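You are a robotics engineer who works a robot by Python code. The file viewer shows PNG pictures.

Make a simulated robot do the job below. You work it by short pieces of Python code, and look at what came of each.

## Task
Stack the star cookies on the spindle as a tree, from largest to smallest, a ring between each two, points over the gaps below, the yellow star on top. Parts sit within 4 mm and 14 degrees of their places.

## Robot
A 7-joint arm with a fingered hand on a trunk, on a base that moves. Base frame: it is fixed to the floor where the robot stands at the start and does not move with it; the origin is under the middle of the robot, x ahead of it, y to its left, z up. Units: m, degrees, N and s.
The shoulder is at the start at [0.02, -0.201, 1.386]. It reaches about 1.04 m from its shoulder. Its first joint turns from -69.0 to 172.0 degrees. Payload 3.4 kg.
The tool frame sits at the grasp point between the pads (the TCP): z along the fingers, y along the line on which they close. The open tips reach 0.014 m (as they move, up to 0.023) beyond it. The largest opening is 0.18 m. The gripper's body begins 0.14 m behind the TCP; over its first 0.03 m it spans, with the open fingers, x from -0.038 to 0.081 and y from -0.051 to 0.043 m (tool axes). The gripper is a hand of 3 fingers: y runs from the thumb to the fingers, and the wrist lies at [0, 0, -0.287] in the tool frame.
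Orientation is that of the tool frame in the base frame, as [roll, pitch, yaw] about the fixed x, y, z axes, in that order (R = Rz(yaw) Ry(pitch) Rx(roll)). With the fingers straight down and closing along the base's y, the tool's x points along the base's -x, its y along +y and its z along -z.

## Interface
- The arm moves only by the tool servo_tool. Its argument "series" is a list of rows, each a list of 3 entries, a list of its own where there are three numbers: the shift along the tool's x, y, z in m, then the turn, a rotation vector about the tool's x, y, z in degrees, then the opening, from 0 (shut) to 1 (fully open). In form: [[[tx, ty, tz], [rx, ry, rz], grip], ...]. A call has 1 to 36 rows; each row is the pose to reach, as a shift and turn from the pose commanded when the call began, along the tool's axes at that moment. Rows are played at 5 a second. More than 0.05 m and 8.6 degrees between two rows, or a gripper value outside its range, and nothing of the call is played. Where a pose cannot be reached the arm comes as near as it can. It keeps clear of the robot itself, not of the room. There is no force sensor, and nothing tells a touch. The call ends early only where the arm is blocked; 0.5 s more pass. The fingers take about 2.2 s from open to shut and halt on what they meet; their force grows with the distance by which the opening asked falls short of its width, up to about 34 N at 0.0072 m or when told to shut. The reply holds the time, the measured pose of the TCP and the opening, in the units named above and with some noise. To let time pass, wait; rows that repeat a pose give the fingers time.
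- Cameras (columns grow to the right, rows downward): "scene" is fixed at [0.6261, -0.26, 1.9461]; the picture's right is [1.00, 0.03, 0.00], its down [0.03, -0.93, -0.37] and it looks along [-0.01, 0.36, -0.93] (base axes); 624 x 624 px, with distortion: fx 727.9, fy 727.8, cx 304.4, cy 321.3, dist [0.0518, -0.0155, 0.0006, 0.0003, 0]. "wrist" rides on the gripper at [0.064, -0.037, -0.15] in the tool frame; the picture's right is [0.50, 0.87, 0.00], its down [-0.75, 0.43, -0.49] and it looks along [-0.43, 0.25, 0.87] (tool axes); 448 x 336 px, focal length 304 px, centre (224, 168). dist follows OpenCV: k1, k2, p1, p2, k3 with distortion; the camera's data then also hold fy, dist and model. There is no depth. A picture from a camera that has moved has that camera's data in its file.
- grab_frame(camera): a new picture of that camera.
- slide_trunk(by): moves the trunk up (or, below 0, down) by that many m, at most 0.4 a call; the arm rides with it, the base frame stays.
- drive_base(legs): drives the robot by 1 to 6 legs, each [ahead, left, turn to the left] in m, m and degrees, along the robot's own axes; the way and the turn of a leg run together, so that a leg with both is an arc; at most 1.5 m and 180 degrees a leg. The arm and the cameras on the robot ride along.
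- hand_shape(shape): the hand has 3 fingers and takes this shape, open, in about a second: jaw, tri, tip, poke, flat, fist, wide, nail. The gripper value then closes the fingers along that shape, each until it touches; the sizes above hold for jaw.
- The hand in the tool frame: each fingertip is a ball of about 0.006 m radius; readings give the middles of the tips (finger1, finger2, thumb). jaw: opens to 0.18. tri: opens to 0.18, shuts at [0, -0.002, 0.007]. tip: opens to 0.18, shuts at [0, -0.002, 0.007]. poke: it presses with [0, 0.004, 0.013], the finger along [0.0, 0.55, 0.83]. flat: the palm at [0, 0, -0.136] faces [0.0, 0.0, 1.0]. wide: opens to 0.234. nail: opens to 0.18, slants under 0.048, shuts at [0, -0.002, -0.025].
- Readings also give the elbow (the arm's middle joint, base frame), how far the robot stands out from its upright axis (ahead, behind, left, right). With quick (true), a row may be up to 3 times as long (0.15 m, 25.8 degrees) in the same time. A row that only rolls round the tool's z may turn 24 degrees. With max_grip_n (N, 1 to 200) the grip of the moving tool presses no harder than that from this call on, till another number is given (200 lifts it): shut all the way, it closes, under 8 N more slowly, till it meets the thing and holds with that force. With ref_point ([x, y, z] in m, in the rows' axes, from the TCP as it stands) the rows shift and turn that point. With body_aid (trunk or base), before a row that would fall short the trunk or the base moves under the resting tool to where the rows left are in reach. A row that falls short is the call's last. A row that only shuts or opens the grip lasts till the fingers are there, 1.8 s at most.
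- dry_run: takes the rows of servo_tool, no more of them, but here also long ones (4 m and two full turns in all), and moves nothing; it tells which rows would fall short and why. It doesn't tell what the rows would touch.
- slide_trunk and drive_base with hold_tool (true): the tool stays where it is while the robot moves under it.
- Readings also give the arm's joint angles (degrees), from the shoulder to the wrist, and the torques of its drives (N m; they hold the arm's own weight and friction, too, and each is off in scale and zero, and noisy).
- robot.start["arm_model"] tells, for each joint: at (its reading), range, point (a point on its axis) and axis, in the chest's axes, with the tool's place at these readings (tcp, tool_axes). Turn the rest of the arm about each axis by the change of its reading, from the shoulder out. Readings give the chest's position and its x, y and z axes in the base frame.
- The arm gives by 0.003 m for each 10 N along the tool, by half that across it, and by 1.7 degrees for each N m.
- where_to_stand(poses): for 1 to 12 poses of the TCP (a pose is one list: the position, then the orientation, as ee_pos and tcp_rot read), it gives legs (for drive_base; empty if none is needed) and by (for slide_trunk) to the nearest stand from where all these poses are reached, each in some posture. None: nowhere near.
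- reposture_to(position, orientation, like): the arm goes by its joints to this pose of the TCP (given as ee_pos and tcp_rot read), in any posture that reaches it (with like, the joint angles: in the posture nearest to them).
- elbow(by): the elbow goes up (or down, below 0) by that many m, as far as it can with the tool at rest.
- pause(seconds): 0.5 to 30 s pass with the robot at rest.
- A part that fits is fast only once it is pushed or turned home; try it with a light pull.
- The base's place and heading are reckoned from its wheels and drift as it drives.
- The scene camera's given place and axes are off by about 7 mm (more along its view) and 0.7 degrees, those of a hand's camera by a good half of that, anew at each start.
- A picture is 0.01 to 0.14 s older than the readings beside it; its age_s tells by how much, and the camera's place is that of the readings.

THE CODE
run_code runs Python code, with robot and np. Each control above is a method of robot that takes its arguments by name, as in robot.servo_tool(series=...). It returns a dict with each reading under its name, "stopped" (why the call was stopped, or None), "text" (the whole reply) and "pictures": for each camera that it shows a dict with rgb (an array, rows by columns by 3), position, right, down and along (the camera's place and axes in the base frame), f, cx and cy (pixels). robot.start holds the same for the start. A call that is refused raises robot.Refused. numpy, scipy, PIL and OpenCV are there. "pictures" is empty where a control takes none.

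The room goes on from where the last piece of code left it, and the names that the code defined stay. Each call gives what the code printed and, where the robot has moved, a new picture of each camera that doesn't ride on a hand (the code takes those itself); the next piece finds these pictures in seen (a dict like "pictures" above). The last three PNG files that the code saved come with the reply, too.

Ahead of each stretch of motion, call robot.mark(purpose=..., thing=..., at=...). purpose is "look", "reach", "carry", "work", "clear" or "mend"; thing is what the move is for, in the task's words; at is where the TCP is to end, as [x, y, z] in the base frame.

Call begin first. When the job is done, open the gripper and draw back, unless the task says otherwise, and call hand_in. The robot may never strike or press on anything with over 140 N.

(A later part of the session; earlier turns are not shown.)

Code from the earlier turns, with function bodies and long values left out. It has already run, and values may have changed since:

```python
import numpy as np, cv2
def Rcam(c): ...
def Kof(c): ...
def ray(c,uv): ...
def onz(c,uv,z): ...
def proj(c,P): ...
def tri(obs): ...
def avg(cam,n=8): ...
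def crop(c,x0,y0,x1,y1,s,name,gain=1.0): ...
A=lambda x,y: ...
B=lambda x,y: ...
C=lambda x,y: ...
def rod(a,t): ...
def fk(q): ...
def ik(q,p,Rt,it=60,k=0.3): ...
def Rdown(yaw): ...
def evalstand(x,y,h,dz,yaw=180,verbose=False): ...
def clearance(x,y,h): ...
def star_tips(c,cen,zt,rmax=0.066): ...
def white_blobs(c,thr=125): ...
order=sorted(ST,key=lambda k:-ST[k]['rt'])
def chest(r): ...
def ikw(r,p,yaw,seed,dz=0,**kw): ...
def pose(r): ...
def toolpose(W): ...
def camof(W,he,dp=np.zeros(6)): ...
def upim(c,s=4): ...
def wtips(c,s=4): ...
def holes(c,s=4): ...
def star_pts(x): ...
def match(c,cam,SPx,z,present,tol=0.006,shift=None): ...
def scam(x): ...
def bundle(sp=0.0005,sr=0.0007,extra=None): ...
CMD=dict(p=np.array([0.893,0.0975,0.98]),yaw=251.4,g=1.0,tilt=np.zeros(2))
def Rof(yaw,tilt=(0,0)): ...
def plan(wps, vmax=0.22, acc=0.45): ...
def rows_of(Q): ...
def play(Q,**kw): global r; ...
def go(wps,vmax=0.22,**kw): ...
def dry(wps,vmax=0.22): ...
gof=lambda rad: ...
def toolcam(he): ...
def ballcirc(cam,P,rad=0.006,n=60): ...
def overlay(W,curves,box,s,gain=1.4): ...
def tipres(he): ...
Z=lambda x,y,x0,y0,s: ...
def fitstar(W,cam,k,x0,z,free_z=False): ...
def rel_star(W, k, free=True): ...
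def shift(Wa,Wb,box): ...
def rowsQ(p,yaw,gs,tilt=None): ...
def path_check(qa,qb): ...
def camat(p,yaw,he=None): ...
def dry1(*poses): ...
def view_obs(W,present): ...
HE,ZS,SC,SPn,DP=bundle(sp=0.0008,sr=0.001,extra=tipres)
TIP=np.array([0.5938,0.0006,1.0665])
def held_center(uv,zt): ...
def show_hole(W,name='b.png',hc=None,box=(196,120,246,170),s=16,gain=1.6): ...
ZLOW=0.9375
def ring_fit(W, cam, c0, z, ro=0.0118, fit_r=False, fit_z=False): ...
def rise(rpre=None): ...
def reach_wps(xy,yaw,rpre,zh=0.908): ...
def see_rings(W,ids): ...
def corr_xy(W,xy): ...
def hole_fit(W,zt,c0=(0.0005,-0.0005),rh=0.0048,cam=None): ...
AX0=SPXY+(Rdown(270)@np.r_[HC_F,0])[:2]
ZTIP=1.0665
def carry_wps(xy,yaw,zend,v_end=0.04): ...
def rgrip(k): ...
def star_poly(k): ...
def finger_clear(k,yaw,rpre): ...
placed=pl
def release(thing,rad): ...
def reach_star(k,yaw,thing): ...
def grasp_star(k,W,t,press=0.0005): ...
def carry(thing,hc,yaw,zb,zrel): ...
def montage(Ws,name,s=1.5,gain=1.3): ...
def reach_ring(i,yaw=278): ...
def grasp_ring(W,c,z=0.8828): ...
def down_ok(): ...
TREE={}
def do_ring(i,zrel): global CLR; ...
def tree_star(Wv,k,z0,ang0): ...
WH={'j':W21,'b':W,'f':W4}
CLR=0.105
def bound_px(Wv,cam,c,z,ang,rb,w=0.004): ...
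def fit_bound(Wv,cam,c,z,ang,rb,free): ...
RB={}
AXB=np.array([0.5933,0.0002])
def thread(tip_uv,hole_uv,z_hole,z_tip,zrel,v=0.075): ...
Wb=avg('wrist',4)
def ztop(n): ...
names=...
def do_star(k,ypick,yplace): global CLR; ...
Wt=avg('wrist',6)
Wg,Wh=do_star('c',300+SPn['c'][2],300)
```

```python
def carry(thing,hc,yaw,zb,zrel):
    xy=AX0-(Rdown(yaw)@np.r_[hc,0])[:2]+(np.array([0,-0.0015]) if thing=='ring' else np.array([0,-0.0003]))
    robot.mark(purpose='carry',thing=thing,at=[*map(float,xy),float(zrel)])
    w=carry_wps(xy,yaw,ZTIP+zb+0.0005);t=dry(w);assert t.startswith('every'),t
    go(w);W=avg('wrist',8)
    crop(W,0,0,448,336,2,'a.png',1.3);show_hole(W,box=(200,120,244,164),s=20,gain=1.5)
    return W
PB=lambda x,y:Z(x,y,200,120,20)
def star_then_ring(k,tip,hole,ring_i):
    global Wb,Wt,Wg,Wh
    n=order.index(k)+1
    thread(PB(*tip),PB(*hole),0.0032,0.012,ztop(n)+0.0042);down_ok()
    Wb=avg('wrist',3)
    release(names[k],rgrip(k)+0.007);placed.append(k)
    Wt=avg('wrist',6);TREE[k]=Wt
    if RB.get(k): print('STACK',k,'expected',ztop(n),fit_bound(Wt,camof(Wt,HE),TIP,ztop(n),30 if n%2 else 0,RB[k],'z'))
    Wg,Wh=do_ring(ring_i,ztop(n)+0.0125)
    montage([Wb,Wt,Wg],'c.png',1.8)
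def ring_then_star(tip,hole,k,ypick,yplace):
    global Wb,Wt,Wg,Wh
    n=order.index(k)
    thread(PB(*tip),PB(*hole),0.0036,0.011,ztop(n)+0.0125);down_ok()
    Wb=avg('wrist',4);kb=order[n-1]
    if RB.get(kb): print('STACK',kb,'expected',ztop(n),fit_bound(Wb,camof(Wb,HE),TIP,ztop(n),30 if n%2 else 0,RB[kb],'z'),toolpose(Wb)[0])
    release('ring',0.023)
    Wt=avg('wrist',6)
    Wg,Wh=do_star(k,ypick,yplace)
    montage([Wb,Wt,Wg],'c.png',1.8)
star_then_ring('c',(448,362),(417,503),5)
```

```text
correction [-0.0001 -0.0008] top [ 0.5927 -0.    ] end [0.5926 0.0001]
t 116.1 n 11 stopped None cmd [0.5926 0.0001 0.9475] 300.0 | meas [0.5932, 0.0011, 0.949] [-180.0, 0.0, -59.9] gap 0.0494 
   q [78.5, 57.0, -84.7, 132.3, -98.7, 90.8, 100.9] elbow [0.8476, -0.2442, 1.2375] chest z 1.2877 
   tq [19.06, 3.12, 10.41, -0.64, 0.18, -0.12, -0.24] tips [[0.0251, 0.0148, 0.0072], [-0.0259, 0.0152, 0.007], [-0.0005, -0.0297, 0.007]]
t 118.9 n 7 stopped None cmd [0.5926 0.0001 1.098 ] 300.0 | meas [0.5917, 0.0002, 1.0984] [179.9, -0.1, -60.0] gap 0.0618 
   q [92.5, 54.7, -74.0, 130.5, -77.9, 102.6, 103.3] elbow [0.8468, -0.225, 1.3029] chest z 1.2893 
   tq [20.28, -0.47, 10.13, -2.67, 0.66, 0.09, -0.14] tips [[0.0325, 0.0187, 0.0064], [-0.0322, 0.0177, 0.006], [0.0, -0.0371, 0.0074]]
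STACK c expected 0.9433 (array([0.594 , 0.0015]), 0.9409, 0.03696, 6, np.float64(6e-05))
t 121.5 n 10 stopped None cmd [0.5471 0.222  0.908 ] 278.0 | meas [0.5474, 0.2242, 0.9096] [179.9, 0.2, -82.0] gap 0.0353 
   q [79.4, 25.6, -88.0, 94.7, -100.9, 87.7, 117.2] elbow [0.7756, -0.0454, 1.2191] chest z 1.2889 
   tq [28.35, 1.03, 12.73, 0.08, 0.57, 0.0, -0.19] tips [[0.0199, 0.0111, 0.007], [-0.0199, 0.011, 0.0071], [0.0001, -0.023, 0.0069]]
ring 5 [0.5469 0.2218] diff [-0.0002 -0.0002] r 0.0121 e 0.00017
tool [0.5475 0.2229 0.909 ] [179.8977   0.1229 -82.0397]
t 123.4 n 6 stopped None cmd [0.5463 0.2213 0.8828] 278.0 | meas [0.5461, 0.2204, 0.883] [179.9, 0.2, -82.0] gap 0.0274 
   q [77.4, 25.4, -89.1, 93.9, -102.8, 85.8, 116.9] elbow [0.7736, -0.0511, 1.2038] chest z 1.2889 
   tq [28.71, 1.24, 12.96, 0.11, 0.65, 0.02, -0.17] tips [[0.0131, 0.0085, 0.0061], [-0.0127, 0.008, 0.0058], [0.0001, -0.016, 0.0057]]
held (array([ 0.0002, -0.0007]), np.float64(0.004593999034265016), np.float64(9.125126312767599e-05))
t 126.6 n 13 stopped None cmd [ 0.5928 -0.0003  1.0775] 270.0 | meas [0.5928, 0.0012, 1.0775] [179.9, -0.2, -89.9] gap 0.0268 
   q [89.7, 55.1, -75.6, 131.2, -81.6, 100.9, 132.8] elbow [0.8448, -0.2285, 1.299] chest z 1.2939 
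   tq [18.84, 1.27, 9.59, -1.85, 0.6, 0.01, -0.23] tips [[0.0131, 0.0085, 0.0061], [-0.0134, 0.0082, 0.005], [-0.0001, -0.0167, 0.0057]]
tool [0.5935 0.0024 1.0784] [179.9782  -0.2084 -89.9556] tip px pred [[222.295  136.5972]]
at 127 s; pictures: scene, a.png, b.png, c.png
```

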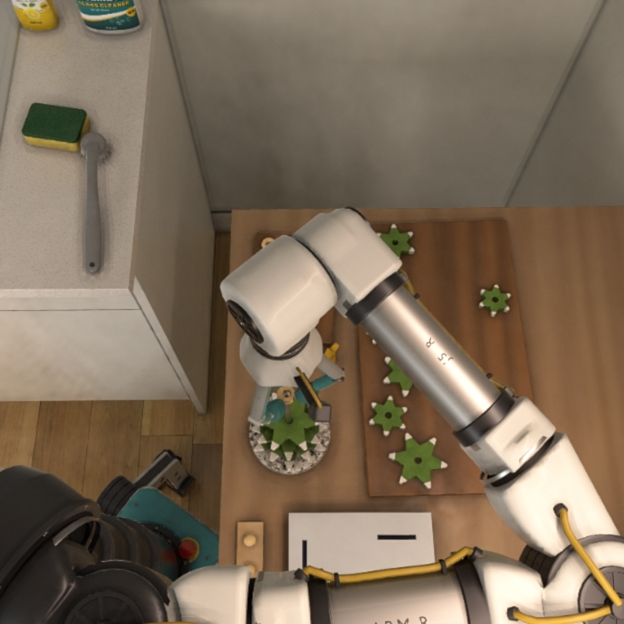

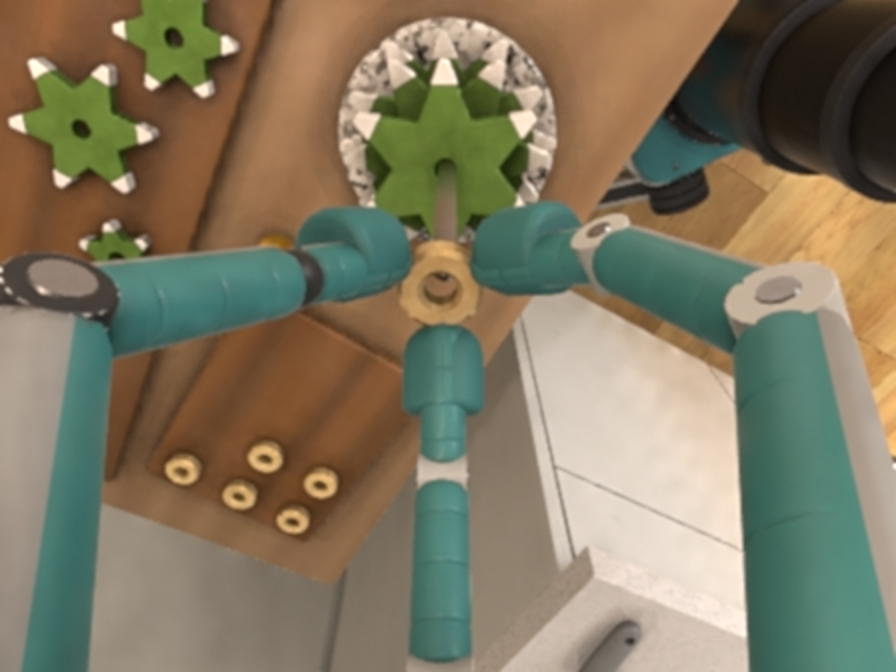

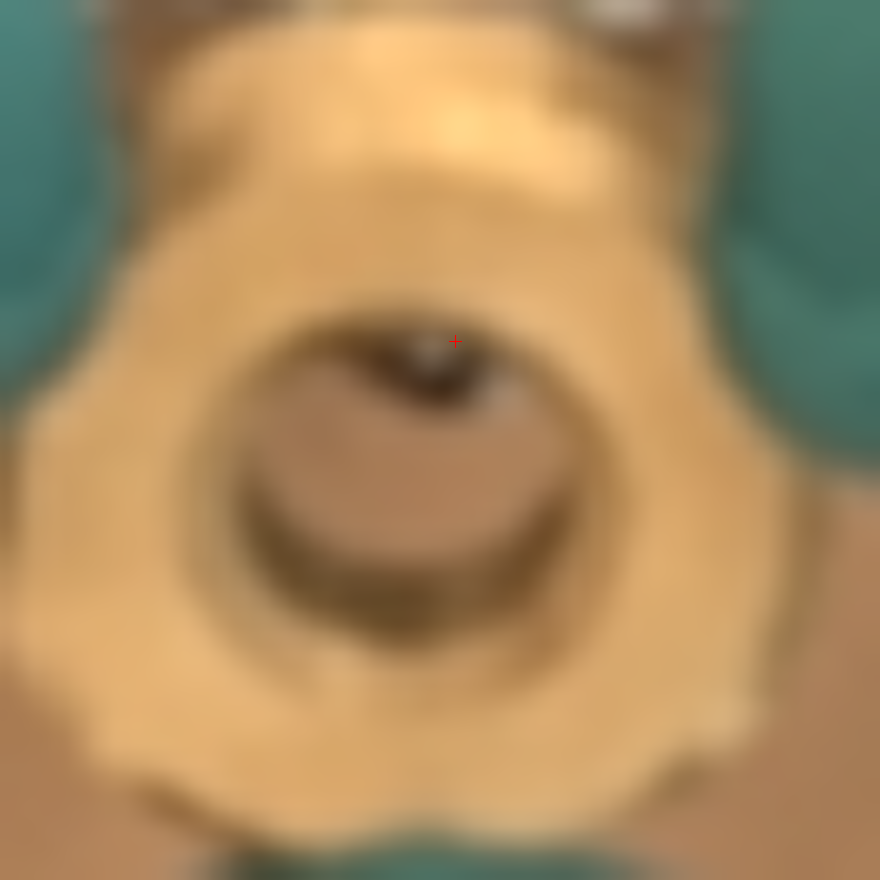

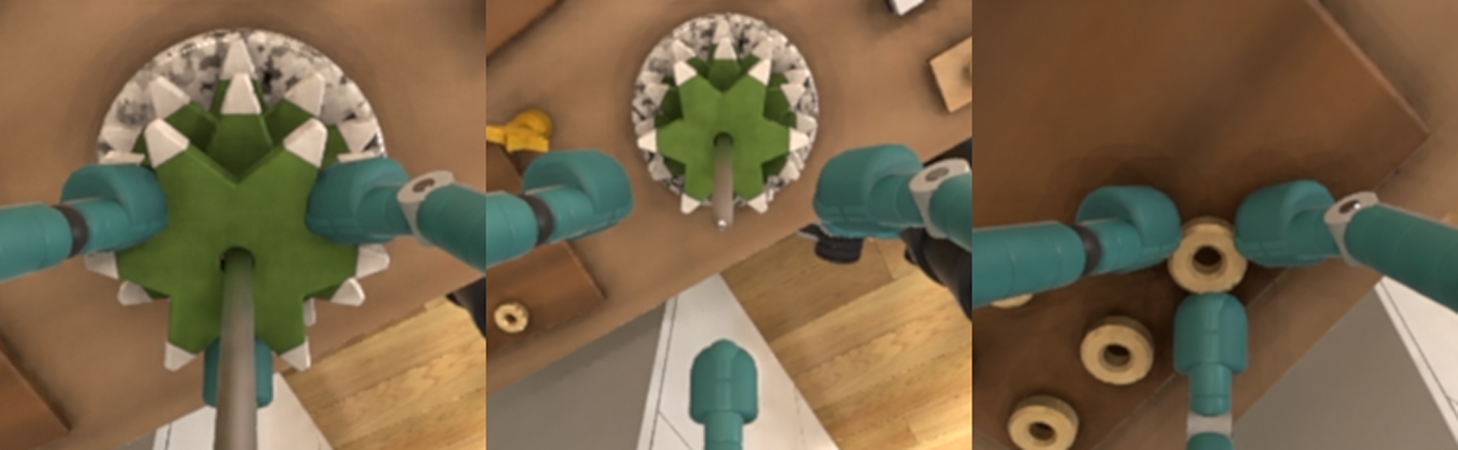

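```python
ring_then_star((435,358),(410,480),'i',240+SPn['i'][2],270)
```

```text
correction [-0.0003 -0.0007] top [ 0.5925 -0.0009] end [0.5923 0.0004]
t 129.2 n 11 stopped None cmd [0.5923 0.0004 0.9558] 270.0 | meas [0.5924, -0.0005, 0.9574] [179.9, -0.2, -89.9] gap 0.0266 
   q [76.7, 56.3, -82.6, 132.1, -98.8, 92.3, 131.0] elbow [0.8471, -0.2458, 1.2389] chest z 1.2939 
   tq [18.67, 3.23, 10.08, -0.42, 0.43, -0.19, -0.19] tips [[0.0131, 0.0085, 0.0061], [-0.0123, 0.0079, 0.0054], [-0.0001, -0.0167, 0.0057]]
STACK c expected 0.9433 (array([0.5929, 0.0007]), 0.9425, 0.03696, 3, np.float64(0.0)) [0.5916 0.0009 0.9569]
t 131.8 n 7 stopped None cmd [0.5923 0.0004 1.098 ] 270.0 | meas [0.5946, 0.0011, 1.0991] [179.9, 0.0, -89.9] gap 0.0328 
   q [91.1, 54.9, -73.7, 130.4, -79.2, 102.5, 132.6] elbow [0.8477, -0.2271, 1.3025] chest z 1.2951 
   tq [20.24, 0.6, 10.15, -2.46, 0.72, 0.14, -0.22] tips [[0.02, 0.0105, 0.0069], [-0.0203, 0.0114, 0.0072], [0.0, -0.0236, 0.007]]
t 134.4 n 10 stopped None cmd [ 0.7809 -0.0401  0.908 ] 230.4 | meas [0.781, -0.0409, 0.9089] [-180.0, -0.2, -129.6] gap 0.061 
   q [69.2, 77.8, -80.8, 114.7, -99.4, 81.3, 133.0] elbow [0.8288, -0.3842, 1.2596] chest z 1.2954 
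   tq [14.98, 7.58, 11.36, 0.02, 0.57, -0.01, -0.15] tips [[0.0316, 0.019, 0.0071], [-0.031, 0.0175, 0.0087], [0.0006, -0.0369, 0.0067]]
star i world [ 0.78   -0.0406 -9.6366  0.8811] tool frame [ 0.0006 -0.0004  0.028 ] n 5 rms 0.42 tool [ 0.7802 -0.0398  0.9091] [ 179.9406   -0.365  -129.5402]
bound (array([ 0.78  , -0.0401]), 0.8805, 0.03379, 6, np.float64(5e-05))
grasp at [ 0.7808 -0.0403] 0.8829851663112253
t 136.3 n 5 stopped None cmd [ 0.7808 -0.0403  0.883 ] 230.4 | meas [0.7816, -0.0416, 0.8844] [-180.0, -0.1, -129.6] gap 0.0471 
   q [68.0, 77.0, -83.5, 113.3, -101.2, 77.9, 132.8] elbow [0.8324, -0.38, 1.2572] chest z 1.2993 
   tq [15.57, 7.33, 11.44, 0.06, 0.57, -0.03, -0.15] tips [[0.0244, 0.0143, 0.0063], [-0.0244, 0.0141, 0.0057], [0.0004, -0.0282, 0.006]]
held (array([ 0.0003, -0.0005]), np.float64(0.005136883951755182), np.float64(5.0070368932602066e-05)) gap expected 0.0441
t 139.3 n 12 stopped None cmd [0.593  0.0011 1.0785] 270.0 | meas [0.5931, 0.0005, 1.0759] [180.0, 0.0, -90.0] gap 0.0462 
   q [87.2, 55.0, -73.6, 131.4, -82.7, 101.6, 133.0] elbow [0.8518, -0.229, 1.2926] chest z 1.2983 
   tq [20.54, 1.47, 9.83, -2.02, 0.59, -0.01, -0.24] tips [[0.0239, 0.0148, 0.0059], [-0.0237, 0.0138, 0.0078], [0.0004, -0.0282, 0.006]]
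tool [0.5923 0.0011 1.0755] [-179.9747   -0.0411  -90.0111] tip px pred [[219.3492 139.3877]]
at 139 s; pictures: scene, a.png, b.png, c.png
```

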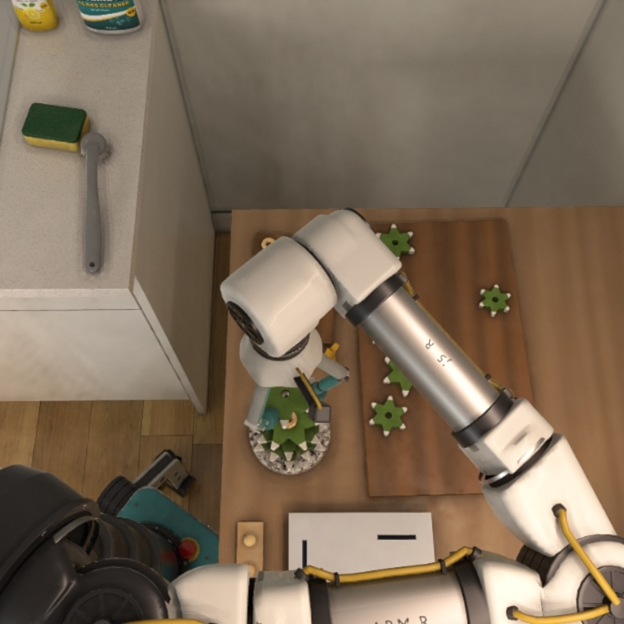

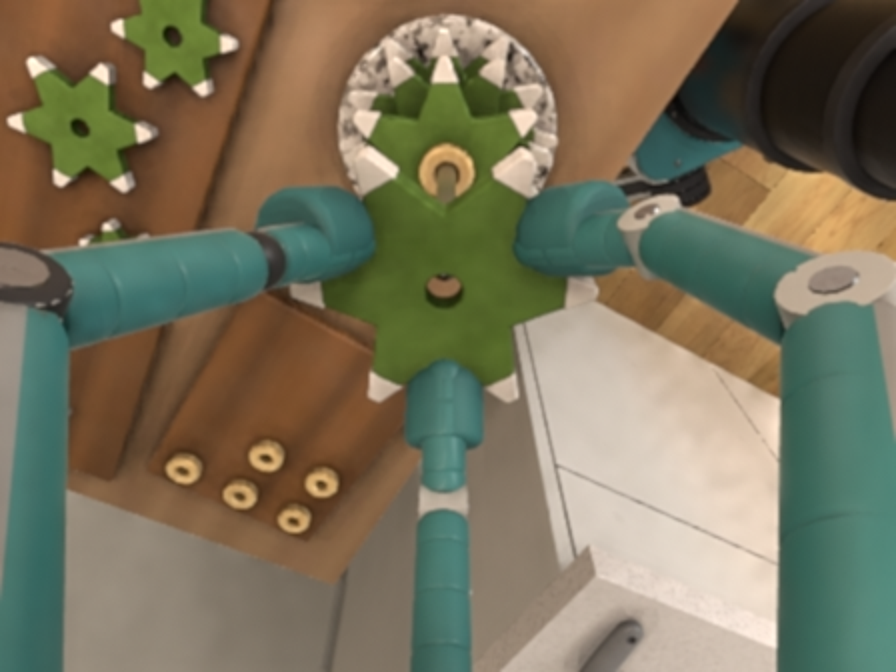

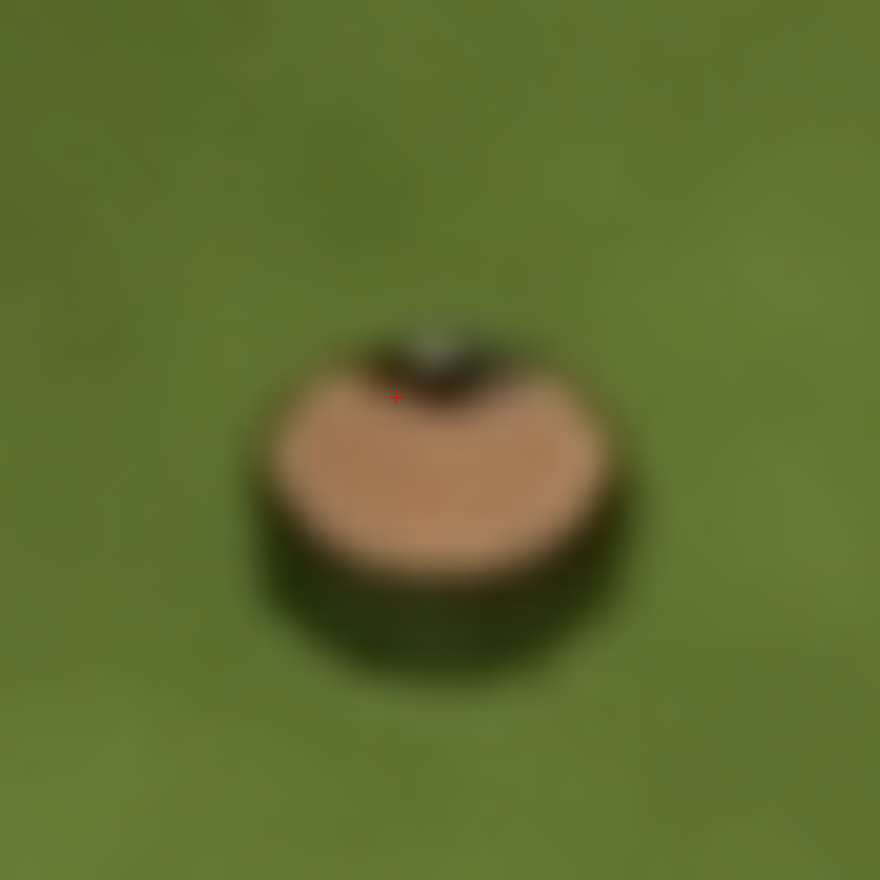

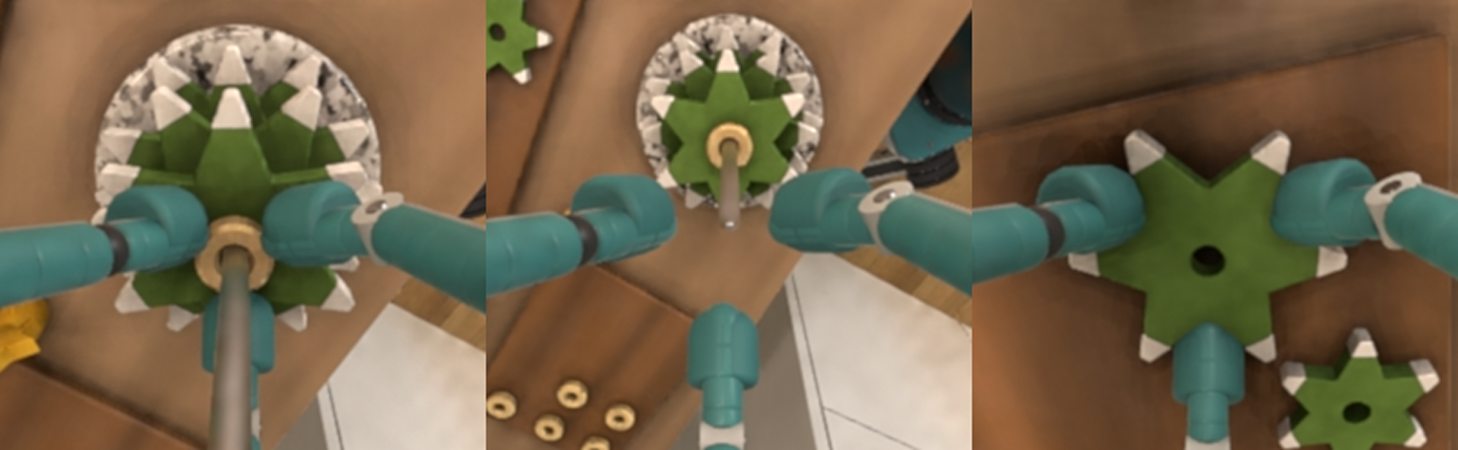

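```python
def ztop(n): return 0.8893+0.0176*(n-1)
star_then_ring('i',(440,362),(443,510),4)
```

```text
correction [ 0.0004 -0.0004] top [0.5934 0.0007] end [0.5934 0.0007]
t 141.7 n 10 stopped None cmd [0.5934 0.0007 0.9639] 270.0 | meas [0.5924, 0.0008, 0.9664] [180.0, 0.0, -90.1] gap 0.0456 
   q [75.2, 56.6, -80.2, 132.3, -98.6, 93.4, 130.8] elbow [0.8418, -0.2448, 1.2409] chest z 1.2984 
   tq [17.75, 2.83, 9.24, -0.45, 0.41, -0.02, -0.13] tips [[0.0242, 0.0148, 0.0063], [-0.0237, 0.0138, 0.0078], [-0.0001, -0.0277, 0.0054]]
t 144.5 n 7 stopped None cmd [0.5934 0.0007 1.098 ] 270.0 | meas [0.5938, -0.001, 1.0968] [180.0, 0.1, -90.0] gap 0.0573 
   q [88.2, 55.0, -71.2, 130.9, -80.2, 103.6, 133.0] elbow [0.8467, -0.2293, 1.299] chest z 1.2975 
   tq [20.07, 0.44, 10.3, -2.22, 0.72, 0.14, -0.16] tips [[0.0309, 0.0178, 0.0078], [-0.0296, 0.0178, 0.0078], [0.0003, -0.0348, 0.007]]
STACK i expected 0.9597 (array([ 0.5927, -0.0001]), 0.9586, 0.03379, 6, np.float64(6e-05))
t 147.3 n 11 stopped None cmd [0.5962 0.265  0.908 ] 278.0 | meas [0.5959, 0.2643, 0.9098] [179.8, -0.3, -82.0] gap 0.0331 
   q [79.9, 24.5, -87.7, 83.1, -99.6, 86.7, 106.7] elbow [0.7714, -0.0425, 1.2254] chest z 1.294 
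   tq [30.4, 0.98, 12.44, -0.06, 0.6, -0.02, -0.14] tips [[0.0197, 0.0123, 0.0072], [-0.0205, 0.0109, 0.0073], [-0.0007, -0.0243, 0.0085]]
ring 4 [0.5953 0.265 ] diff [-0.0009 -0.    ] r 0.0122 e 0.00014
tool [0.5954 0.2652 0.9095] [179.7511  -0.2046 -81.8844]
t 149.5 n 6 stopped None cmd [0.5958 0.2654 0.8828] 278.0 | meas [0.5946, 0.266, 0.8844] [179.8, -0.3, -82.0] gap 0.0228 
   q [78.0, 23.9, -88.6, 81.8, -101.2, 84.7, 106.3] elbow [0.7691, -0.0427, 1.2123] chest z 1.294 
   tq [30.7, 0.57, 12.86, -0.06, 0.67, 0.05, -0.2] tips [[0.0136, 0.0079, 0.0058], [-0.013, 0.008, 0.0067], [0.0003, -0.016, 0.0059]]
held (array([ 0.0008, -0.0004]), np.float64(0.004479036171263708), np.float64(7.00846025035646e-05))
t 152.8 n 13 stopped None cmd [0.593  0.0003 1.0775] 270.0 | meas [0.5958, 0.0007, 1.0785] [-179.9, -0.3, -89.8] gap 0.0231 
   q [91.6, 55.7, -76.5, 131.0, -80.4, 100.6, 132.3] elbow [0.8507, -0.2329, 1.2998] chest z 1.2896 
   tq [19.21, -0.19, 9.84, -2.2, 0.59, 0.07, -0.23] tips [[0.0127, 0.0074, 0.0062], [-0.0129, 0.0075, 0.0065], [0.0003, -0.016, 0.0059]]
tool [ 0.596  -0.0008  1.0792] [-179.9541   -0.3556  -89.9207] tip px pred [[223.191  142.4723]]
at 153 s; pictures: scene, a.png, b.png, c.png
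```

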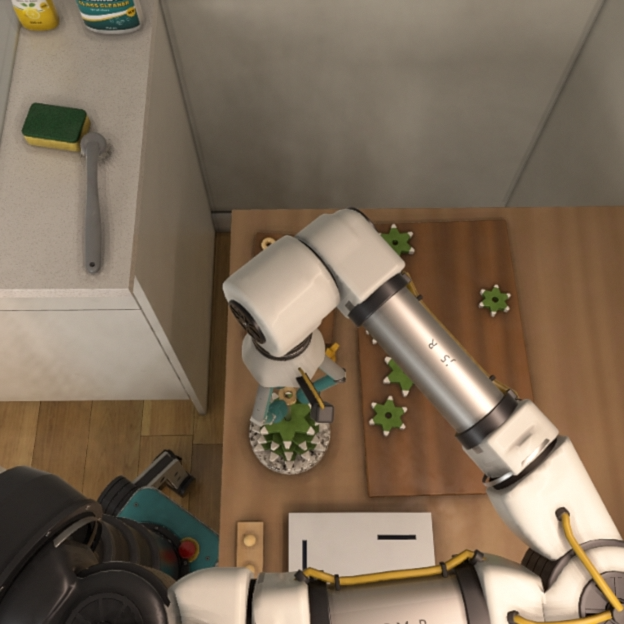

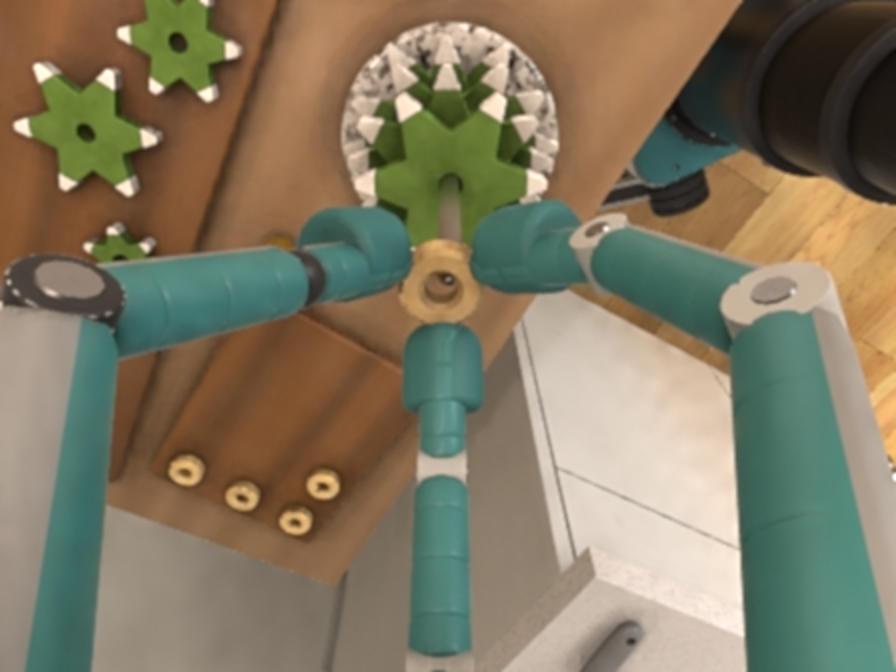

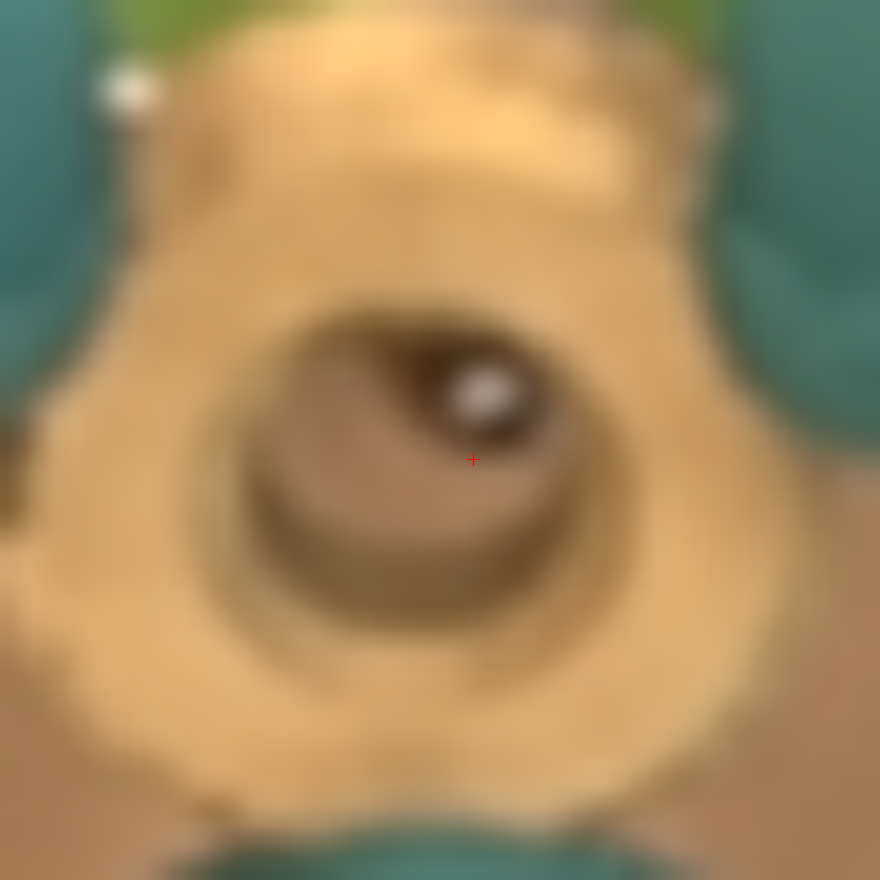

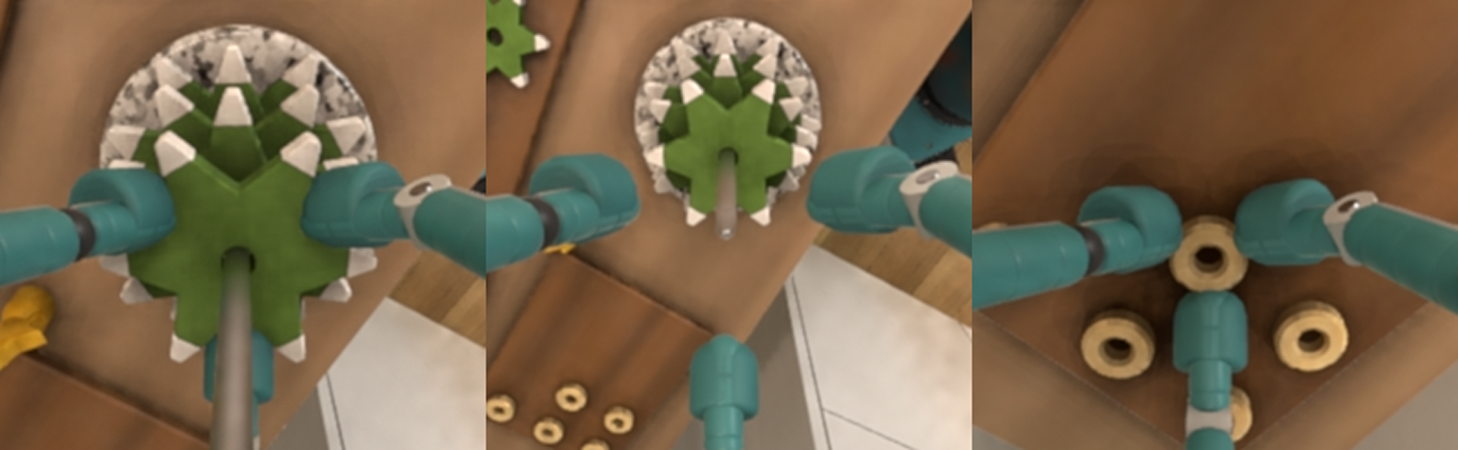

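```python
AXB=np.array([0.5927,0.0001])
def thread(tip_uv,hole_uv,z_hole,z_tip,zrel,v=0.075):
    tc=toolcam(HE);h=onz(tc,hole_uv,z_hole)[0];e=onz(tc,tip_uv,z_tip)[0]-h;e[2]=0
    R=Rdown(CMD['yaw']);d=(R@e)[:2];assert np.linalg.norm(d)<0.004
    p=CMD['p'][:2]+d;z0=CMD['p'][2];pb=AXB-(R@np.r_[h[:2],0])[:2]
    s=np.clip((z0-zrel)/0.1,0,1);pe=p+(pb-p)*s*0.45+s*np.array([-0.0003,0]);print('correction',d,'top',p,'end',pe)
    w=[dict(p=[*p,z0-0.001],v=0.015,blend=0.0007)]
    if z0-zrel>0.04: w+=[dict(p=[*p,z0-0.014],v=0.04,blend=0.001),dict(p=[*pe,zrel+0.006],v=v,blend=0.001)]
    w+=[dict(p=[*pe,zrel],v=0.035)]
    return go(w)
def ztop(n): return 0.8893+0.0175*(n-1)
ring_then_star((482,395),(415,473),'g',300+SPn['g'][2],300)
```

```text
correction [-0.002  -0.0001] top [0.591  0.0002] end [0.591  0.0006]
t 155.4 n 10 stopped None cmd [0.591  0.0006 0.9718] 270.0 | meas [0.5913, -0.0006, 0.9724] [-180.0, 0.2, -89.9] gap 0.0205 
   q [80.2, 56.6, -82.7, 132.9, -95.7, 92.9, 131.8] elbow [0.85, -0.2421, 1.2459] chest z 1.2896 
   tq [17.6, 2.42, 8.81, -0.55, 0.43, -0.21, -0.16] tips [[0.0109, 0.0046, 0.0062], [-0.0108, 0.0052, 0.0048], [0.0003, -0.0132, 0.0061]]
STACK i expected 0.9593 (array([ 0.5935, -0.0003]), 0.9619, 0.03379, 4, np.float64(6e-05)) [0.5927 0.0002 0.974 ]
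t 157.9 n 7 stopped None cmd [0.591  0.0006 1.098 ] 270.0 | meas [0.5914, 0.0019, 1.0991] [179.8, 0.2, -89.9] gap 0.0327 
   q [92.8, 54.6, -74.2, 130.4, -78.0, 102.3, 133.3] elbow [0.8471, -0.226, 1.3039] chest z 1.2871 
   tq [20.24, -0.27, 10.33, -2.44, 0.67, 0.13, -0.22] tips [[0.0206, 0.0112, 0.0066], [-0.0199, 0.0113, 0.0081], [-0.0005, -0.0229, 0.0073]]
t 160.5 n 11 stopped None cmd [0.7703 0.0954 0.908 ] 324.7 | meas [0.7696, 0.0954, 0.9071] [-180.0, 0.1, -35.4] gap 0.0567 
   q [75.6, 57.4, -83.1, 99.3, -99.4, 85.4, 43.3] elbow [0.8475, -0.2509, 1.2349] chest z 1.2898 
   tq [23.39, 4.53, 12.42, 0.06, 0.58, 0.0, -0.13] tips [[0.0312, 0.0174, 0.0086], [-0.0311, 0.0182, 0.0076], [0.0002, -0.035, 0.0073]]
star g world [ 0.7704  0.0962 24.8739  0.8788] tool frame [0.0006 0.0005 0.027 ] n 7 rms 0.82 tool [0.7702 0.097  0.9059] [-179.9966    0.0191  -35.4028]
bound (array([0.7711, 0.0962]), 0.8805, 0.03034, 6, np.float64(7e-05))
grasp at [0.7699 0.0947] 0.8839802654944928
t 162.7 n 5 stopped None cmd [0.7699 0.0947 0.884 ] 324.7 | meas [0.7703, 0.0949, 0.8838] [-179.9, 0.1, -35.5] gap 0.0432 
   q [73.6, 57.1, -83.7, 98.5, -100.9, 83.1, 43.1] elbow [0.8421, -0.249, 1.2244] chest z 1.2898 
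   tq [23.26, 3.9, 12.85, -0.16, 0.63, 0.0, -0.18] tips [[0.023, 0.0132, 0.0071], [-0.0214, 0.0114, 0.0072], [-0.0003, -0.0275, 0.0056]]
held (array([ 0.0005, -0.0009]), np.float64(0.00509032112892801), np.float64(5.663076251257934e-05)) gap expected 0.0403
t 165.8 n 12 stopped None cmd [0.5925 0.0007 1.0785] 300.0 | meas [0.5944, 0.0008, 1.0797] [179.7, -0.1, -59.8] gap 0.0429 
   q [92.8, 55.2, -76.1, 130.6, -79.0, 101.1, 102.6] elbow [0.8475, -0.2302, 1.2971] chest z 1.2804 
   tq [19.32, -0.44, 9.55, -2.38, 0.6, 0.04, -0.14] tips [[0.0211, 0.0127, 0.0068], [-0.0216, 0.0126, 0.0064], [-0.0003, -0.0275, 0.0056]]
tool [0.5947 0.0022 1.0794] [179.6542  -0.1784 -59.9007] tip px pred [[224.1899 138.5004]]
at 166 s; pictures: scene, a.png, b.png, c.png
```

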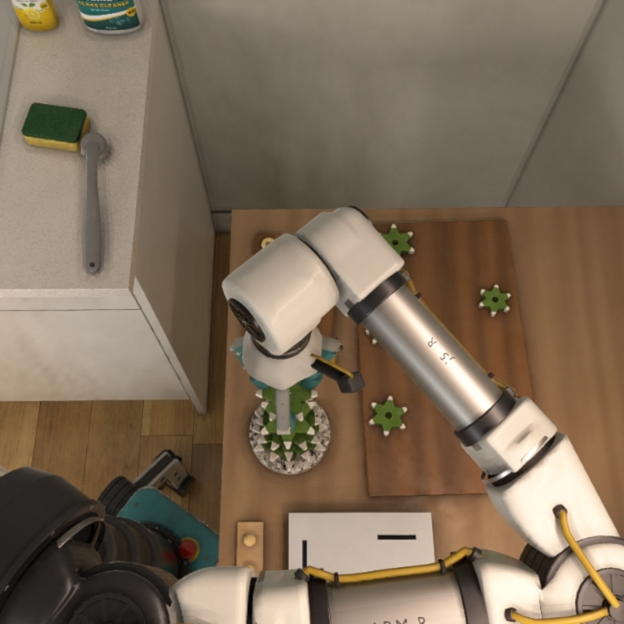

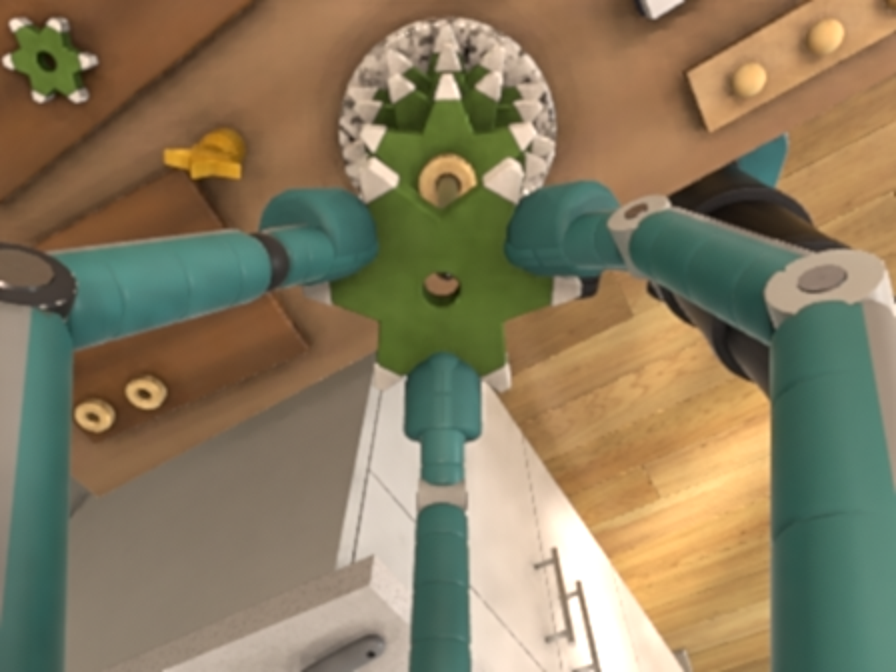

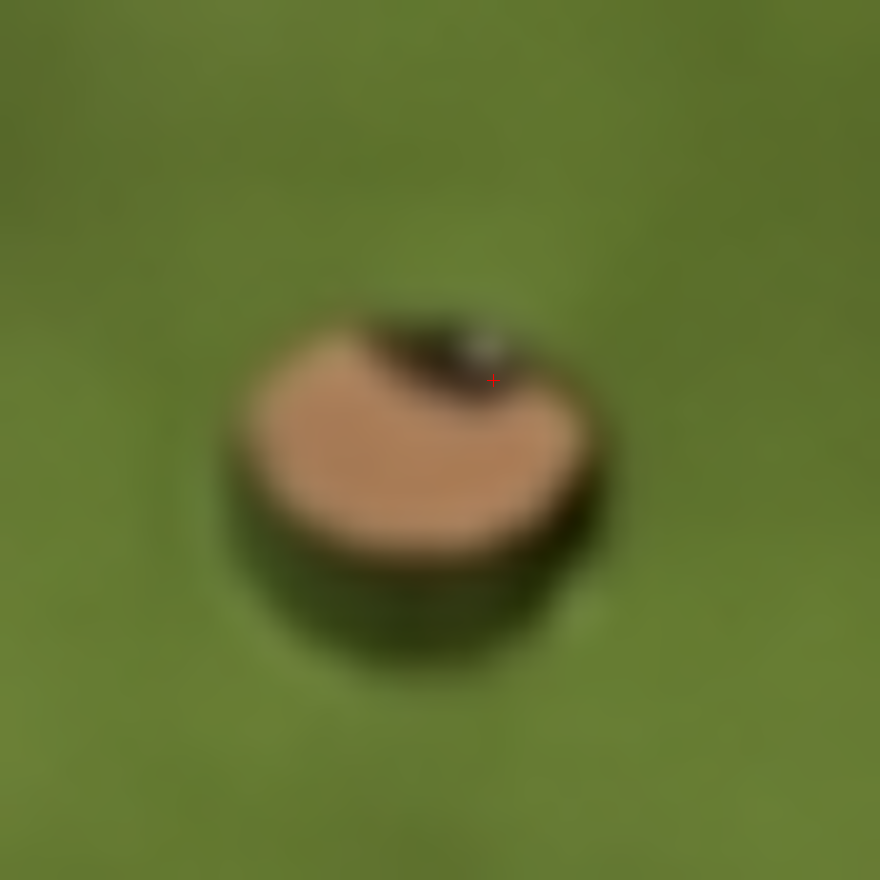

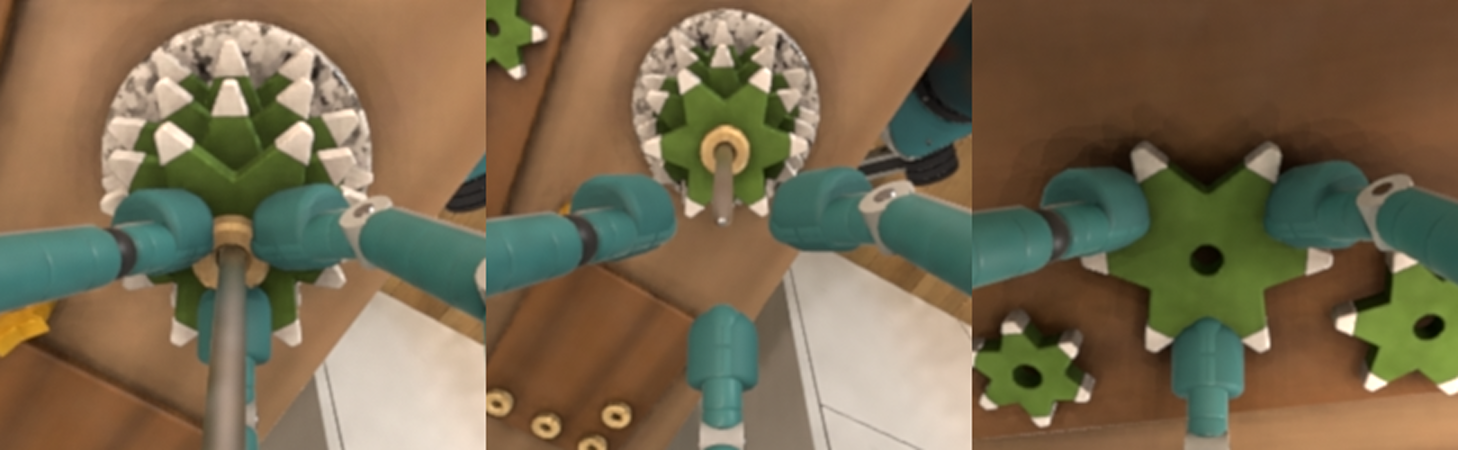

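```python
def ztop(n): return 0.8893+0.0177*(n-1)
def do_ring(i,zrel):
    global CLR
    W,c=reach_ring(i);Wg,h=grasp_ring(W,c,z=0.8816);CLR=0.095
    return Wg,carry('ring',h,270,0.0105,zrel)
star_then_ring('g',(480,358),(417,495),3)
```

```text
correction [-0.0006 -0.0016] top [ 0.5918 -0.0009] end [ 0.5915 -0.0004]
t 168.2 n 9 stopped None cmd [ 0.5915 -0.0004  0.982 ] 300.0 | meas [0.5907, 0.0003, 0.9827] [179.6, -0.2, -59.9] gap 0.0407 
   q [82.3, 56.4, -81.7, 132.8, -92.7, 94.3, 101.8] elbow [0.8494, -0.2389, 1.2491] chest z 1.2804 
   tq [19.29, 1.63, 10.13, -0.86, 0.85, -0.12, -0.25] tips [[0.02, 0.0112, 0.0059], [-0.0197, 0.0118, 0.006], [-0.0001, -0.0237, 0.006]]
t 170.9 n 7 stopped None cmd [ 0.5915 -0.0004  1.098 ] 300.0 | meas [0.5911, -0.0023, 1.1008] [179.6, -0.2, -59.9] gap 0.0534 
   q [93.8, 54.5, -73.9, 130.3, -76.6, 103.0, 103.5] elbow [0.8494, -0.2251, 1.3011] chest z 1.2812 
   tq [20.22, 0.5, 10.21, -2.57, 0.7, 0.13, -0.21] tips [[0.0294, 0.0161, 0.008], [-0.0287, 0.0164, 0.0072], [-0.0004, -0.0329, 0.0065]]
STACK g expected 0.9778 (array([0.5936, 0.001 ]), 0.9805, 0.03034, 6, np.float64(9e-05))
t 173.7 n 11 stopped None cmd [0.5503 0.2683 0.908 ] 278.0 | meas [0.5515, 0.2676, 0.9102] [-179.9, -0.2, -81.9] gap 0.0333 
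   q [83.1, 20.8, -89.1, 85.7, -97.7, 87.6, 112.9] elbow [0.7573, -0.0172, 1.2199] chest z 1.2727 
   tq [30.01, -0.35, 12.81, -0.24, 0.6, 0.02, -0.14] tips [[0.0196, 0.0119, 0.0063], [-0.0199, 0.0123, 0.0061], [0.0008, -0.0228, 0.0083]]
ring 3 [0.5501 0.269 ] diff [-0.0002  0.0007] r 0.0122 e 0.00012
tool [0.5521 0.2693 0.9098] [-179.9569   -0.1765  -81.7998]
t 175.8 n 6 stopped None cmd [0.5478 0.2685 0.8816] 278.0 | meas [0.548, 0.2703, 0.8841] [-179.9, -0.2, -81.9] gap 0.0267 
   q [81.1, 20.0, -90.2, 84.4, -99.5, 85.6, 112.7] elbow [0.7539, -0.0169, 1.2059] chest z 1.2727 
   tq [31.16, 0.57, 12.88, -0.17, 0.65, 0.05, -0.17] tips [[0.0126, 0.0087, 0.0054], [-0.0138, 0.0071, 0.0047], [0.0003, -0.0161, 0.0059]]
held (array([-0.0007, -0.0005]), np.float64(0.004552611606475601), np.float64(5.494312748794035e-05))
t 179.0 n 13 stopped None cmd [ 0.593  -0.0011  1.0775] 270.0 | meas [0.5926, -0.0002, 1.0779] [179.9, -0.2, -90.0] gap 0.0263 
   q [94.3, 55.2, -76.1, 130.7, -77.9, 101.4, 133.0] elbow [0.8468, -0.229, 1.2915] chest z 1.2719 
   tq [19.0, -0.49, 9.6, -2.34, 0.6, 0.05, -0.2] tips [[0.012, 0.007, 0.0055], [-0.0138, 0.0076, 0.0061], [0.0003, -0.0161, 0.0059]]
tool [0.594  0.0008 1.078 ] [179.7834  -0.1866 -90.0884] tip px pred [[221.5442 139.3962]]
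at 179 s; pictures: scene, a.png, b.png, c.png
```

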